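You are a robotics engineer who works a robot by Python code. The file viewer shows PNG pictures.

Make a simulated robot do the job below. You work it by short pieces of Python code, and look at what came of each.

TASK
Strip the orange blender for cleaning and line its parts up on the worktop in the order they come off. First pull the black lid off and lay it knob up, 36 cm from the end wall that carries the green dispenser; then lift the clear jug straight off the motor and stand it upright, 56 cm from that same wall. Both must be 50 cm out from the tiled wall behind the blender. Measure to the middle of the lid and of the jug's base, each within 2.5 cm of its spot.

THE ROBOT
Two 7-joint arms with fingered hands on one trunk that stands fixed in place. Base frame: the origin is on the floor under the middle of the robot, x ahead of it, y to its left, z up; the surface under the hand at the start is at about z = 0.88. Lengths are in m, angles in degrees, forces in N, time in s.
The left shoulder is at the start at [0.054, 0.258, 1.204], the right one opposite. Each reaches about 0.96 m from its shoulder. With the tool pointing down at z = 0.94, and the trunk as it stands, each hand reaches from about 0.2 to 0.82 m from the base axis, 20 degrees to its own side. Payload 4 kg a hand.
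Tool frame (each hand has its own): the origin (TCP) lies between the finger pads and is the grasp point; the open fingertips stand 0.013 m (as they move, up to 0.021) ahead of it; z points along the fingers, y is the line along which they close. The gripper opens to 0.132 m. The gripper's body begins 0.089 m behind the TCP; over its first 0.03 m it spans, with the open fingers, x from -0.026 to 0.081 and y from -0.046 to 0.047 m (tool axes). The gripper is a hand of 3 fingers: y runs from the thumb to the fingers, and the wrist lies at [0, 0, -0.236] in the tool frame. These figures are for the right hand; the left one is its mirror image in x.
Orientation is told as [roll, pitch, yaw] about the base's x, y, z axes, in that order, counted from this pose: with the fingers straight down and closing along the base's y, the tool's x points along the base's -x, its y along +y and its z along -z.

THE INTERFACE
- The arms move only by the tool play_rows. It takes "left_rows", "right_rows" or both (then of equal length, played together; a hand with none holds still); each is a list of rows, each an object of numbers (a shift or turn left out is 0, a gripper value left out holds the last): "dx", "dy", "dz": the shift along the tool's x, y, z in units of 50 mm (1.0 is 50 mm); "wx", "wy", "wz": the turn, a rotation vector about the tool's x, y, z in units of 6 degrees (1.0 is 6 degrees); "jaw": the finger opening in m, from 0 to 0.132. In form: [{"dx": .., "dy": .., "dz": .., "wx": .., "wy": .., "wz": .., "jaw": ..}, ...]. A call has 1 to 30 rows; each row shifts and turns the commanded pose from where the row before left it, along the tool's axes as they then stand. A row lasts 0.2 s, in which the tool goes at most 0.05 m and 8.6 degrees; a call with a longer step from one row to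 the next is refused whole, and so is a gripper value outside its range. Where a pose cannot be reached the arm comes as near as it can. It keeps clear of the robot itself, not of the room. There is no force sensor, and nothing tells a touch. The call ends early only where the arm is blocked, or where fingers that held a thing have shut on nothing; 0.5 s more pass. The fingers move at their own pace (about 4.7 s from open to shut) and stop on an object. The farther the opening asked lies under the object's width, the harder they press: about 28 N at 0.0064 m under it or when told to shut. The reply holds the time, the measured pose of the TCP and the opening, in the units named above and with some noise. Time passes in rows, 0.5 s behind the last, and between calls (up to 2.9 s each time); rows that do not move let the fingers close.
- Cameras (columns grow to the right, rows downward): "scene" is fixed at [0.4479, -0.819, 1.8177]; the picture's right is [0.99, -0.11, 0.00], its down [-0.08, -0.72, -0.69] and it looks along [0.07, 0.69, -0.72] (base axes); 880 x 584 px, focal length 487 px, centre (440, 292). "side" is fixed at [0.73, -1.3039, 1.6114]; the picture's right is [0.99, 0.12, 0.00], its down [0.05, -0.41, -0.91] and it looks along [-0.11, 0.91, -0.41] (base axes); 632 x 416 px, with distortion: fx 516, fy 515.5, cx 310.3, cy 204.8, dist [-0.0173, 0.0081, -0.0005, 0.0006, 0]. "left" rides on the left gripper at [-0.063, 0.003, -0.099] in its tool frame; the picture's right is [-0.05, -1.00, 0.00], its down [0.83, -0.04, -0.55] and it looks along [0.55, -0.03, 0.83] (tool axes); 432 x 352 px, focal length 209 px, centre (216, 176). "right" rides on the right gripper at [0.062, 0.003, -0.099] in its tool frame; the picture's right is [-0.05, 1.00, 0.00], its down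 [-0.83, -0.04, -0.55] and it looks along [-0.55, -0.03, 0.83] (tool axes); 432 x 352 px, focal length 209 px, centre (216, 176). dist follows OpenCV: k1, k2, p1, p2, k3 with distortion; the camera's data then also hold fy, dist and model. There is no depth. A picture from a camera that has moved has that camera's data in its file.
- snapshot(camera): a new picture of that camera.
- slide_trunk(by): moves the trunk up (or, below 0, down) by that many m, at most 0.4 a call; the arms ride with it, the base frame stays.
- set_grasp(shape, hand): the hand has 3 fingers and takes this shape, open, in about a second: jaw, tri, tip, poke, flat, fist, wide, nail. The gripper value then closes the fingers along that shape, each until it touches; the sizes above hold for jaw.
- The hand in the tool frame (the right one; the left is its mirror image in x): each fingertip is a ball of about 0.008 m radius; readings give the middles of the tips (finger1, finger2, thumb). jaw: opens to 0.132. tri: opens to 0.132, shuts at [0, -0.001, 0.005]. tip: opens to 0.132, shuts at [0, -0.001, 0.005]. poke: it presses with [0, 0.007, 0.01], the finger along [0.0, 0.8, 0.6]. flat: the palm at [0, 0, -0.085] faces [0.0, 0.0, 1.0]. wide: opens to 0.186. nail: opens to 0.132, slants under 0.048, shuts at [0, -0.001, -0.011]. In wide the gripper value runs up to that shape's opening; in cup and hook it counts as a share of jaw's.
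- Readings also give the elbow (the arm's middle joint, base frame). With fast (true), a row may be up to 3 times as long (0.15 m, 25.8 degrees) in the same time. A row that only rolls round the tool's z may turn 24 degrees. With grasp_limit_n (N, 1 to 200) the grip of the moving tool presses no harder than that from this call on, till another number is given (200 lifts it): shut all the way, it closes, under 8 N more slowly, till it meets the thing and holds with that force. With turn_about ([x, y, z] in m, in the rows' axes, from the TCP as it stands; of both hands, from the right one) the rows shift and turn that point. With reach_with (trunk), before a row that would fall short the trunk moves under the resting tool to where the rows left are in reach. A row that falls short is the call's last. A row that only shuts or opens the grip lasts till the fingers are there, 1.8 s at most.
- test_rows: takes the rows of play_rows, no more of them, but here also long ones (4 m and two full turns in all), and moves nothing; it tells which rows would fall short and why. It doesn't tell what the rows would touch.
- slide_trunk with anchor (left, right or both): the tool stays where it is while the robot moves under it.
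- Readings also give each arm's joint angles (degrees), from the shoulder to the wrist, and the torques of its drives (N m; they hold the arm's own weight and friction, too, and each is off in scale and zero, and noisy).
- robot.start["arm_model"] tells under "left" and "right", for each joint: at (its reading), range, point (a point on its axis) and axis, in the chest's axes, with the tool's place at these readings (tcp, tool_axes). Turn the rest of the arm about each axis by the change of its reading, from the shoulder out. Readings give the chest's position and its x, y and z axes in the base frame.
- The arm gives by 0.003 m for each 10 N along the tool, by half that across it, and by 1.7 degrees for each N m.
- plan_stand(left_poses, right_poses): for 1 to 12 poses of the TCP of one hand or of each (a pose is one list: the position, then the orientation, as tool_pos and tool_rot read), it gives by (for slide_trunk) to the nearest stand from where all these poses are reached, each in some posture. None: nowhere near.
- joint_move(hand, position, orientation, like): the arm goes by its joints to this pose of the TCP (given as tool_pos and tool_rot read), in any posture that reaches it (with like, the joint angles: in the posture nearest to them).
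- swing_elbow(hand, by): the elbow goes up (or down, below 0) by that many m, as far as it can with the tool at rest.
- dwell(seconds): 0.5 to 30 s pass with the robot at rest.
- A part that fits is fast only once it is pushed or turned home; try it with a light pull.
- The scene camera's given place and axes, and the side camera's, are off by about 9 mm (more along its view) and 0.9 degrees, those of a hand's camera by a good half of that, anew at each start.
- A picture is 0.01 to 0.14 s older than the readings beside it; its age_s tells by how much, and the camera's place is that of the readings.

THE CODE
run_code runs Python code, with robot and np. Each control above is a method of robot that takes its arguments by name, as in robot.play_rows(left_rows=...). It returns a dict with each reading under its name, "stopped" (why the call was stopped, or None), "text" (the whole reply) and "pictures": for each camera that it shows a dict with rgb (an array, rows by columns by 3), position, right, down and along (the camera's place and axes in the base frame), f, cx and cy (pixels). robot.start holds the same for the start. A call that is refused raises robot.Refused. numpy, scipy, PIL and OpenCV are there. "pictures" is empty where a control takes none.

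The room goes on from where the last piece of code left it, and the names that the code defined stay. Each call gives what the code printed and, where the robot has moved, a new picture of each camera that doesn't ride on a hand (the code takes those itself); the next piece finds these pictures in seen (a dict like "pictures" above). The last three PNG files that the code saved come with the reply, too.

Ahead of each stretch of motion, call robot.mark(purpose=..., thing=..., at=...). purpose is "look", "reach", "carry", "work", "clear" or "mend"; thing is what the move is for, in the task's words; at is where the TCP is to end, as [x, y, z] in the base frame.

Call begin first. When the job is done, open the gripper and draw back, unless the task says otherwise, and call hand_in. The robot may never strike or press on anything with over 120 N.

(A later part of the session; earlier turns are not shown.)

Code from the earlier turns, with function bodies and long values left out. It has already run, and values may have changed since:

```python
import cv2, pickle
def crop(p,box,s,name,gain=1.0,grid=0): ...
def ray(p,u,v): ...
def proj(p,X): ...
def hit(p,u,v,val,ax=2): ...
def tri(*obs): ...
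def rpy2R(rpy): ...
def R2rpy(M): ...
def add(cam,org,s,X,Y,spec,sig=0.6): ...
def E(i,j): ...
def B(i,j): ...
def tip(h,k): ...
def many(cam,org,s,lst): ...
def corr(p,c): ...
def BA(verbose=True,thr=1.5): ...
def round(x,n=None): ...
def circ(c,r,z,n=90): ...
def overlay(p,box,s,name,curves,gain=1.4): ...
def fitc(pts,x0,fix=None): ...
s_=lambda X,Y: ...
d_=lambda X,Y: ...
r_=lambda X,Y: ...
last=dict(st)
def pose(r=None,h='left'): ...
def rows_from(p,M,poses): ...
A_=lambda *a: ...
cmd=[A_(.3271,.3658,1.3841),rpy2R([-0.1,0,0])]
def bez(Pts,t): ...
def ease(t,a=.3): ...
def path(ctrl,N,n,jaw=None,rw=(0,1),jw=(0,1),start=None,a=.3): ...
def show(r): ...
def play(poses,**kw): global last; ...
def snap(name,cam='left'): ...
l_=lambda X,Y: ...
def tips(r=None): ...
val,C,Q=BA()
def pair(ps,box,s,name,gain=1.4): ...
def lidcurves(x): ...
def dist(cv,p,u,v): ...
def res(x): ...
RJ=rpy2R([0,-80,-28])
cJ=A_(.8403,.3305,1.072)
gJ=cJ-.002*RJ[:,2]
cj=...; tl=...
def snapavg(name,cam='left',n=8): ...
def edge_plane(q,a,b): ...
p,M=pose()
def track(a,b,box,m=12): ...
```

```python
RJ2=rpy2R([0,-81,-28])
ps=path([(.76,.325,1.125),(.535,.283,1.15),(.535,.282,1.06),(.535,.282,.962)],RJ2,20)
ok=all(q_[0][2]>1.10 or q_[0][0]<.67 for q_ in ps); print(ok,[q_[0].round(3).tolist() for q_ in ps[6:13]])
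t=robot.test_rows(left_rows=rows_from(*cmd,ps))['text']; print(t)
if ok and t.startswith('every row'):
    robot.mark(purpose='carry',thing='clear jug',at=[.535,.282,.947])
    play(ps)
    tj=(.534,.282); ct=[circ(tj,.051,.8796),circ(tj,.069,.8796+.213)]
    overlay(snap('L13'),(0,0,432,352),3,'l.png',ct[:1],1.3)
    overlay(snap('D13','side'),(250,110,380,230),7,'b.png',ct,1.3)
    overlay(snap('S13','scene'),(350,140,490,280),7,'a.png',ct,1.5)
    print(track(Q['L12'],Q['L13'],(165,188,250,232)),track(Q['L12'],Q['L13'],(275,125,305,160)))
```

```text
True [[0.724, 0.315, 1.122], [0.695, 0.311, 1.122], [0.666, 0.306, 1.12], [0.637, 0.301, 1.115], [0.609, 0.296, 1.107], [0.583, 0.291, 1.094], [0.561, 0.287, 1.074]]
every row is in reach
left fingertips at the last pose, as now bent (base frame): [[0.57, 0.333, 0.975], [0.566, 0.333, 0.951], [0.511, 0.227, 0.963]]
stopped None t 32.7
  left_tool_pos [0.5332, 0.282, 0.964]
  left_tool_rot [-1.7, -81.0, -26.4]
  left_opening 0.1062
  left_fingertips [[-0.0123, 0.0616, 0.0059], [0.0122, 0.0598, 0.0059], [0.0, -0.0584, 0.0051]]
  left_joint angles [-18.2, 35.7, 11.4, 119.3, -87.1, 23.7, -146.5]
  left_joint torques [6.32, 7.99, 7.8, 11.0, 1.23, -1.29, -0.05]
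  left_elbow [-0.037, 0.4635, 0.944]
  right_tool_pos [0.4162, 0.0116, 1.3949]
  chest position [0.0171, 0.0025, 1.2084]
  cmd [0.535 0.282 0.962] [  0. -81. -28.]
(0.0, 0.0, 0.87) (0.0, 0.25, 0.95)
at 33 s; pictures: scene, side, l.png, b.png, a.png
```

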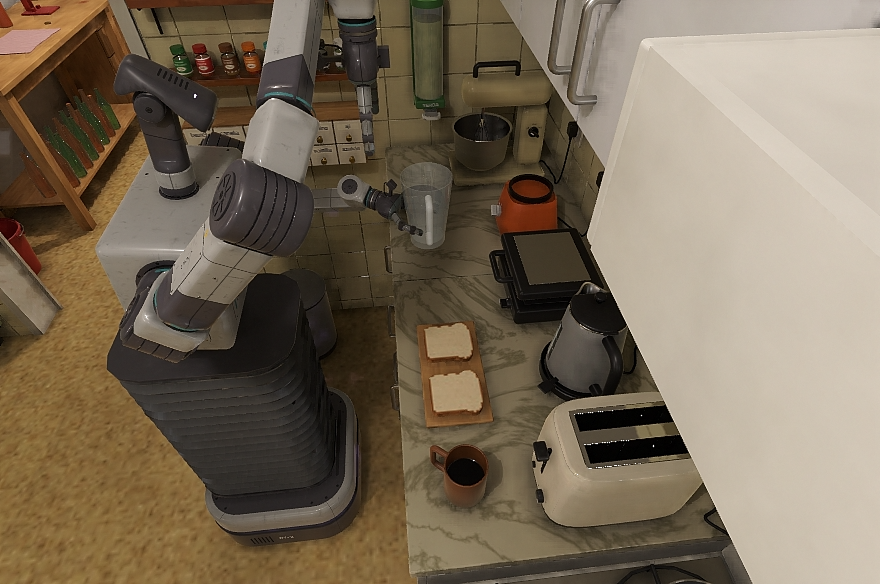

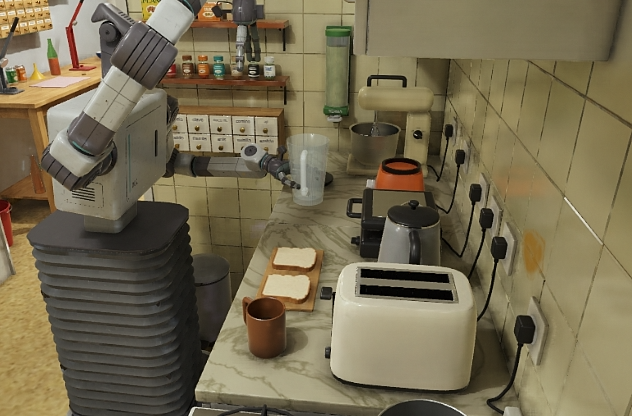

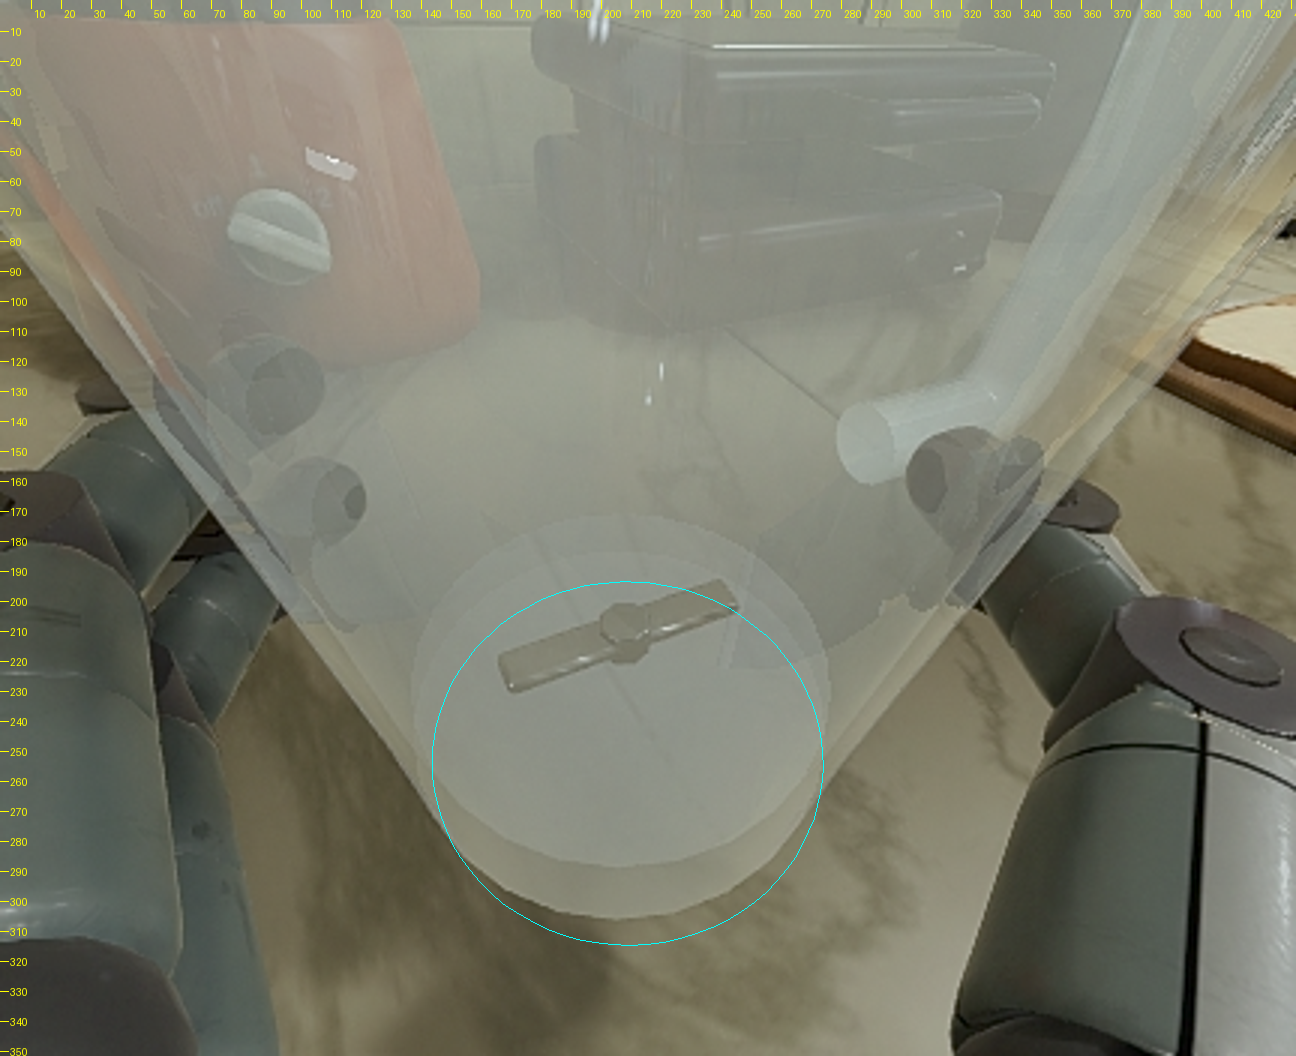

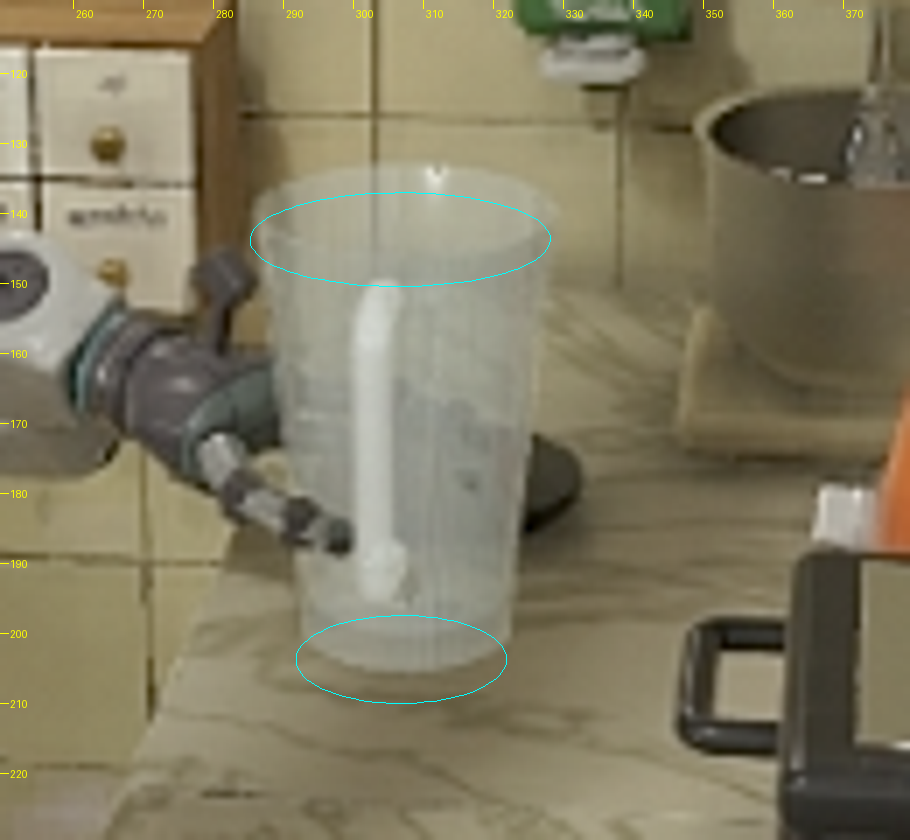

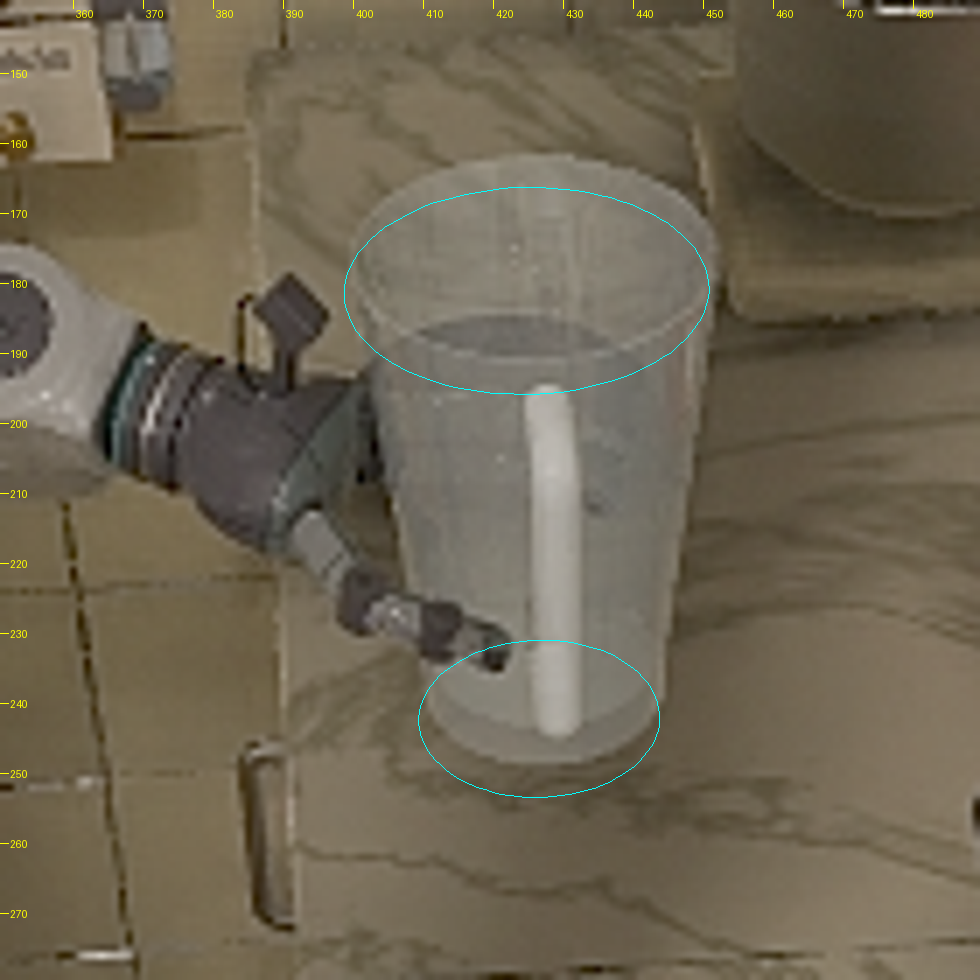

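```python
play(path([(.5345,.2815,.9455)],RJ2,5))
overlay(snap('D14','side'),(250,110,380,230),7,'b.png',ct,1.3)
overlay(snap('L14'),(80,130,340,352),4,'l.png',ct[:1],1.3)
print(track(Q['L13'],Q['L14'],(165,188,250,232)),track(Q['L13'],Q['L14'],(275,125,305,160)))
```

```text
stopped None t 34.0
  left_tool_pos [0.5333, 0.2815, 0.9486]
  left_tool_rot [-0.5, -81.1, -27.6]
  left_opening 0.1061
  left_fingertips [[-0.0123, 0.0616, 0.0059], [0.0122, 0.0598, 0.0059], [0.0, -0.0584, 0.0051]]
  left_joint angles [-18.3, 33.2, 10.5, 117.8, -85.0, 24.1, -151.9]
  left_joint torques [5.26, 7.27, 6.31, 8.91, 0.9, -0.69, -0.05]
  left_elbow [-0.04, 0.4501, 0.9374]
  right_tool_pos [0.4157, 0.0112, 1.3951]
  chest position [0.0166, 0.0021, 1.2085]
  cmd [0.5345 0.2815 0.9455] [  0. -81. -28.]
(0.0, 0.0, 0.72) (0.25, -0.25, 0.96)
at 34 s; pictures: scene, side, b.png, l.png
```

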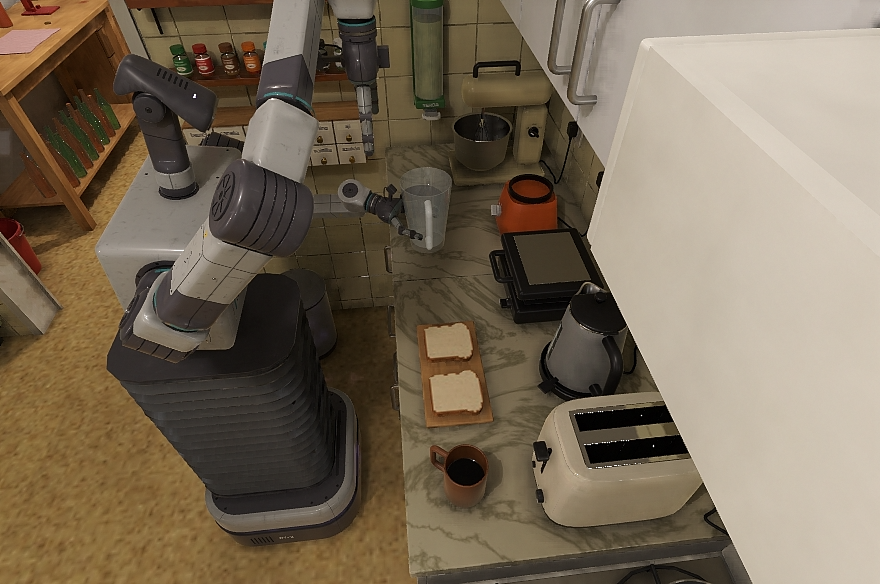

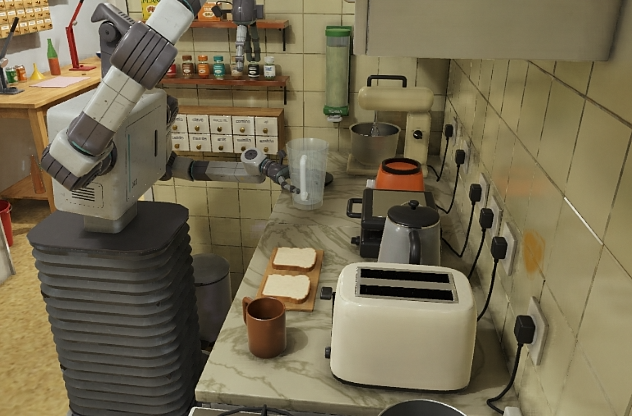

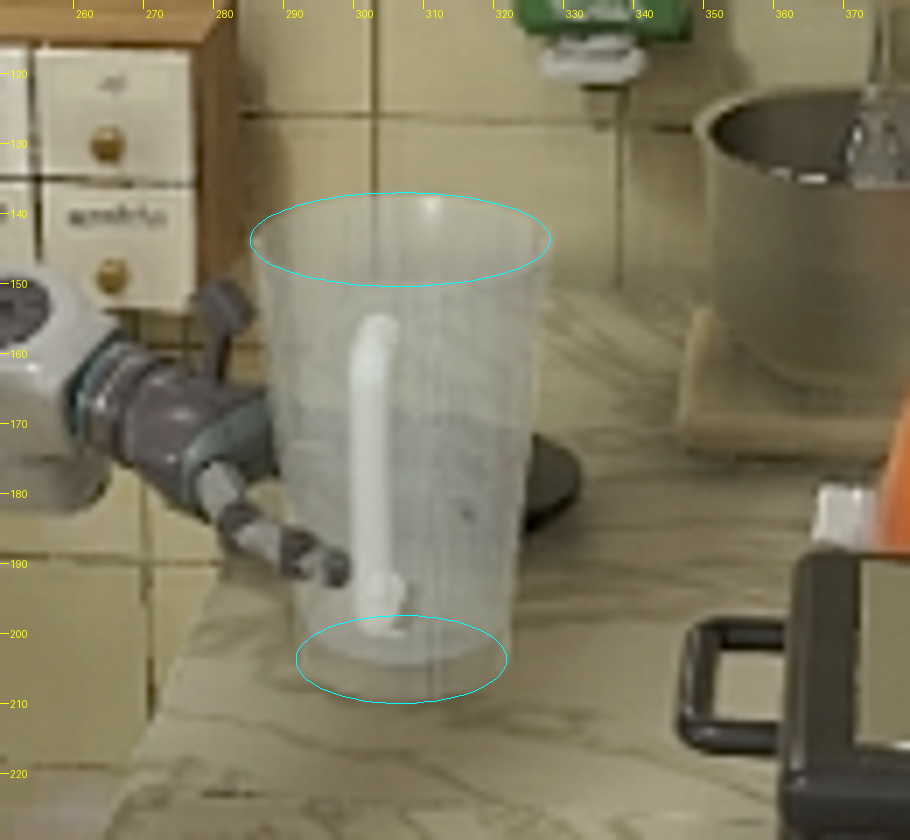

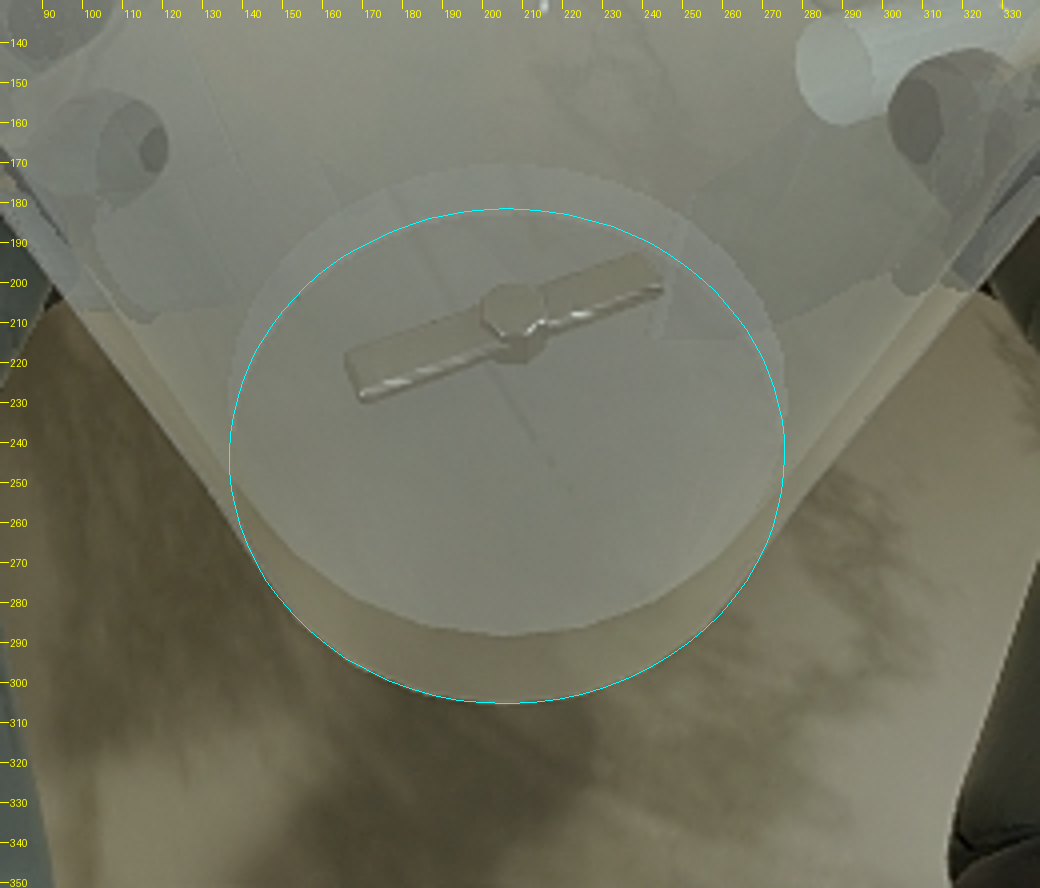

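```python
end=cmd[0]-.135*RJ2[:,2]+[0,0,.02]
ps=path([cmd[0]-.09*RJ2[:,2],end],RJ2,9)
t=robot.test_rows(left_rows=rows_from(*cmd,ps))['text']; print(t)
if t.startswith('every row'):
    robot.mark(purpose='clear',thing='clear jug',at=[float(v) for v in end])
    play([(cmd[0],cmd[1],.132)])
    if last['left_opening']>.128: play(ps)
cl=[circ(tl,.0717,.897)]
overlay(snap('D15','side'),(250,90,450,230),5,'b.png',ct+cl+cj[:2],1.3)
overlay(snap('S15','scene'),(350,110,580,280),5,'a.png',ct+cl+cj[:2],1.5)
overlay(snap('R15','right'),(216,30,432,240),4,'r.png',ct+cl,1.1)
```

```text
every row is in reach
left fingertips at the last pose, as now bent (base frame): [[0.452, 0.395, 0.999], [0.447, 0.395, 0.976], [0.392, 0.289, 0.988]]
stopped None t 35.4
  left_tool_pos [0.5344, 0.2819, 0.9471]
  left_tool_rot [-0.3, -81.0, -27.6]
  left_opening 0.1318
  left_fingertips [[-0.0129, 0.0743, 0.0051], [0.0111, 0.0743, 0.0049], [-0.0008, -0.0756, 0.0042]]
  left_joint angles [-18.4, 33.2, 10.4, 117.8, -85.1, 24.0, -151.7]
  left_joint torques [4.56, 7.52, 5.92, 9.15, 0.61, -0.46, -0.13]
  left_elbow [-0.04, 0.449, 0.9389]
  right_tool_pos [0.4159, 0.0115, 1.3949]
  chest position [0.0171, 0.0016, 1.2076]
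  cmd [0.5345 0.2815 0.9455] [  0. -81. -28.]
stopped None t 37.8
  left_tool_pos [0.4174, 0.3425, 0.9886]
  left_tool_rot [-0.2, -80.9, -27.8]
  left_opening 0.1318
  left_fingertips [[-0.0129, 0.0743, 0.0051], [0.0111, 0.0743, 0.0049], [-0.0001, -0.0755, 0.0043]]
  left_joint angles [-40.5, 21.6, 33.0, 130.9, -69.9, 37.7, -164.7]
  left_joint torques [-1.14, 5.88, 5.65, 7.92, 0.68, -0.19, -0.17]
  left_elbow [-0.1575, 0.4008, 0.978]
  right_tool_pos [0.416, 0.0116, 1.3948]
  chest position [0.0167, 0.0023, 1.2083]
  cmd [0.4168 0.3441 0.9866] [  0. -81. -28.]
at 38 s; pictures: scene, side, b.png, a.png, r.png
```

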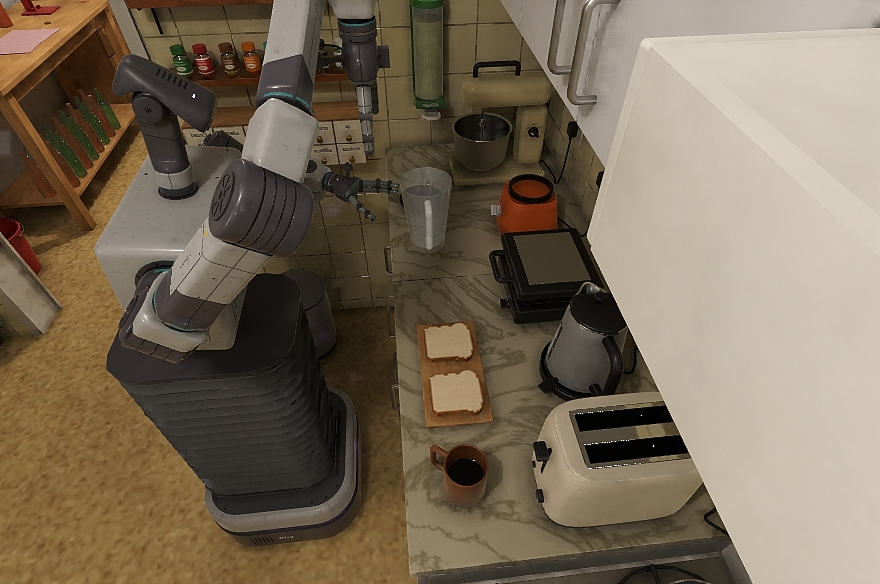

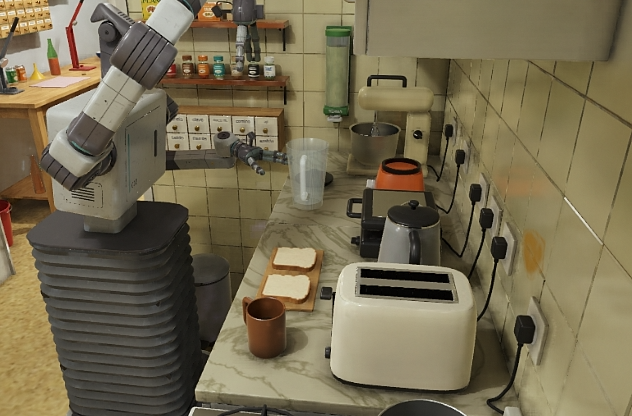

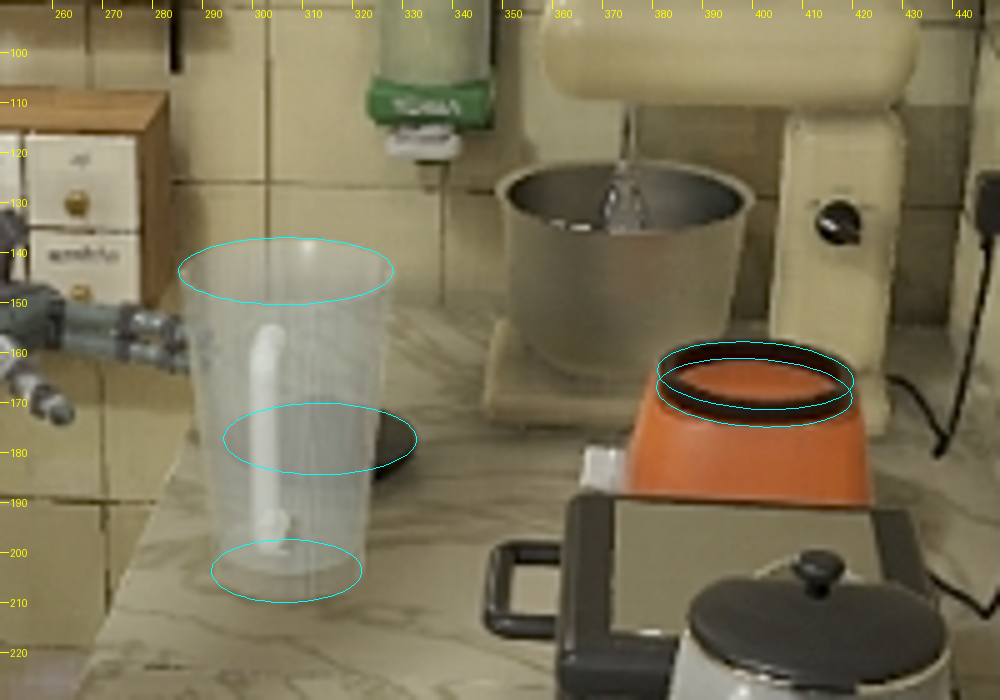

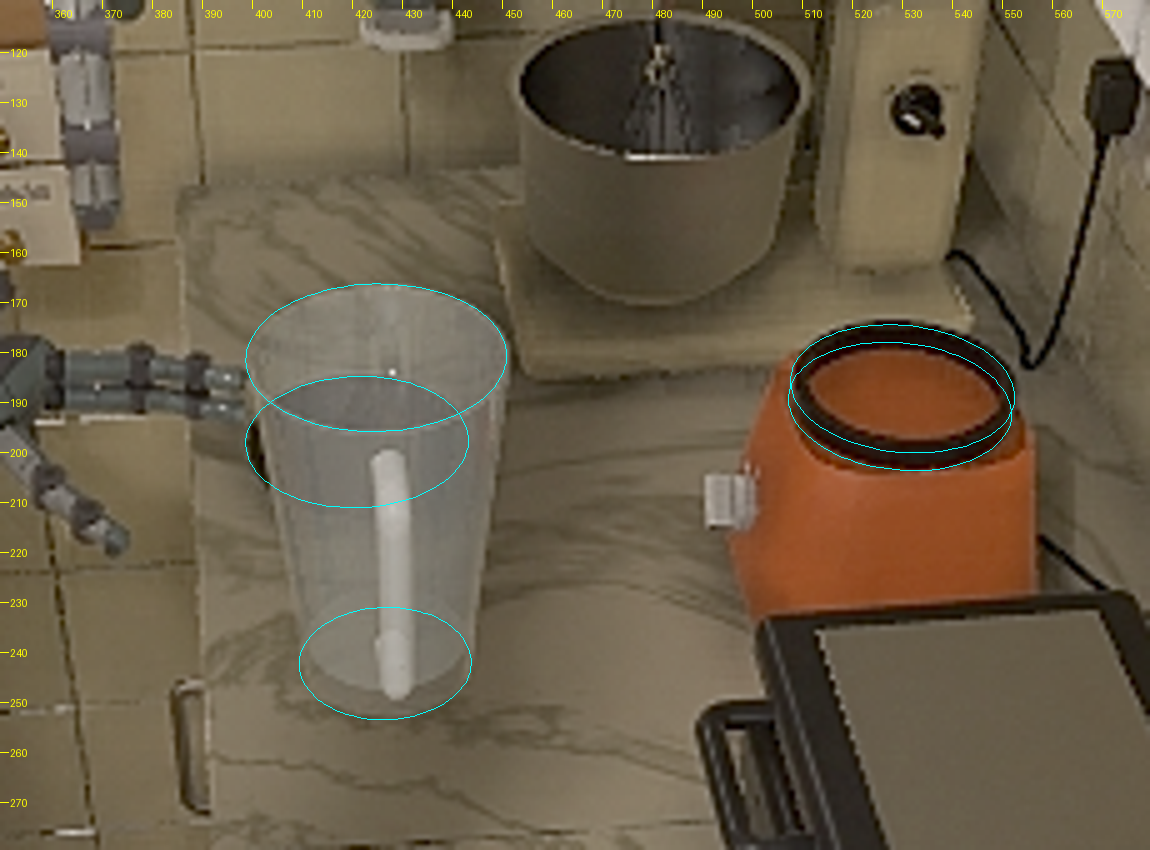

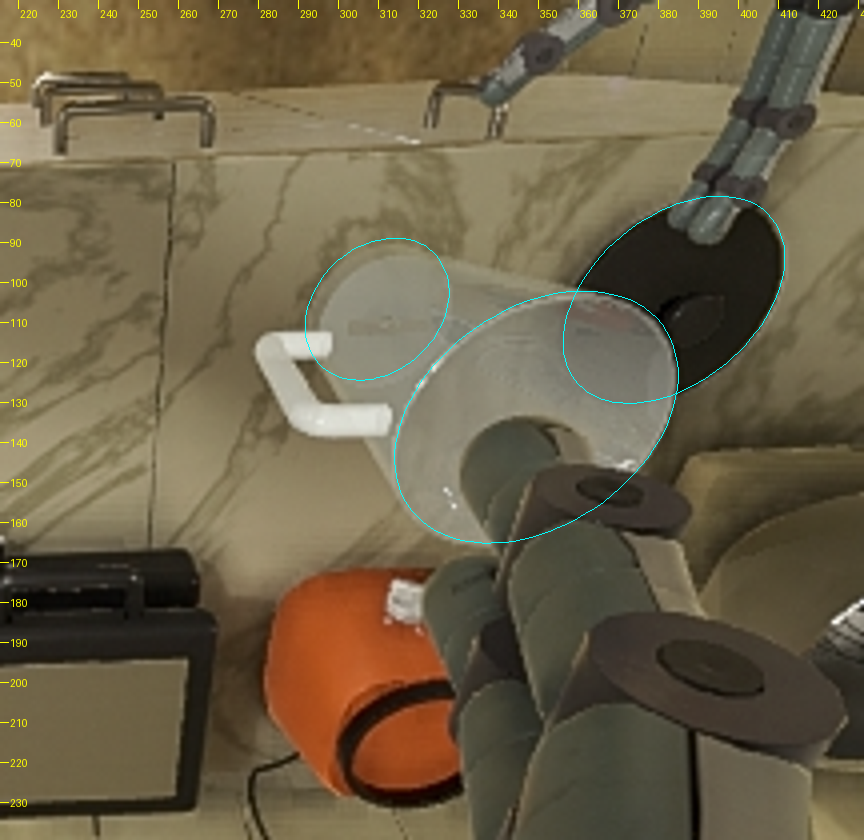

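Request:
hand_in()

```text
Handed in.
```

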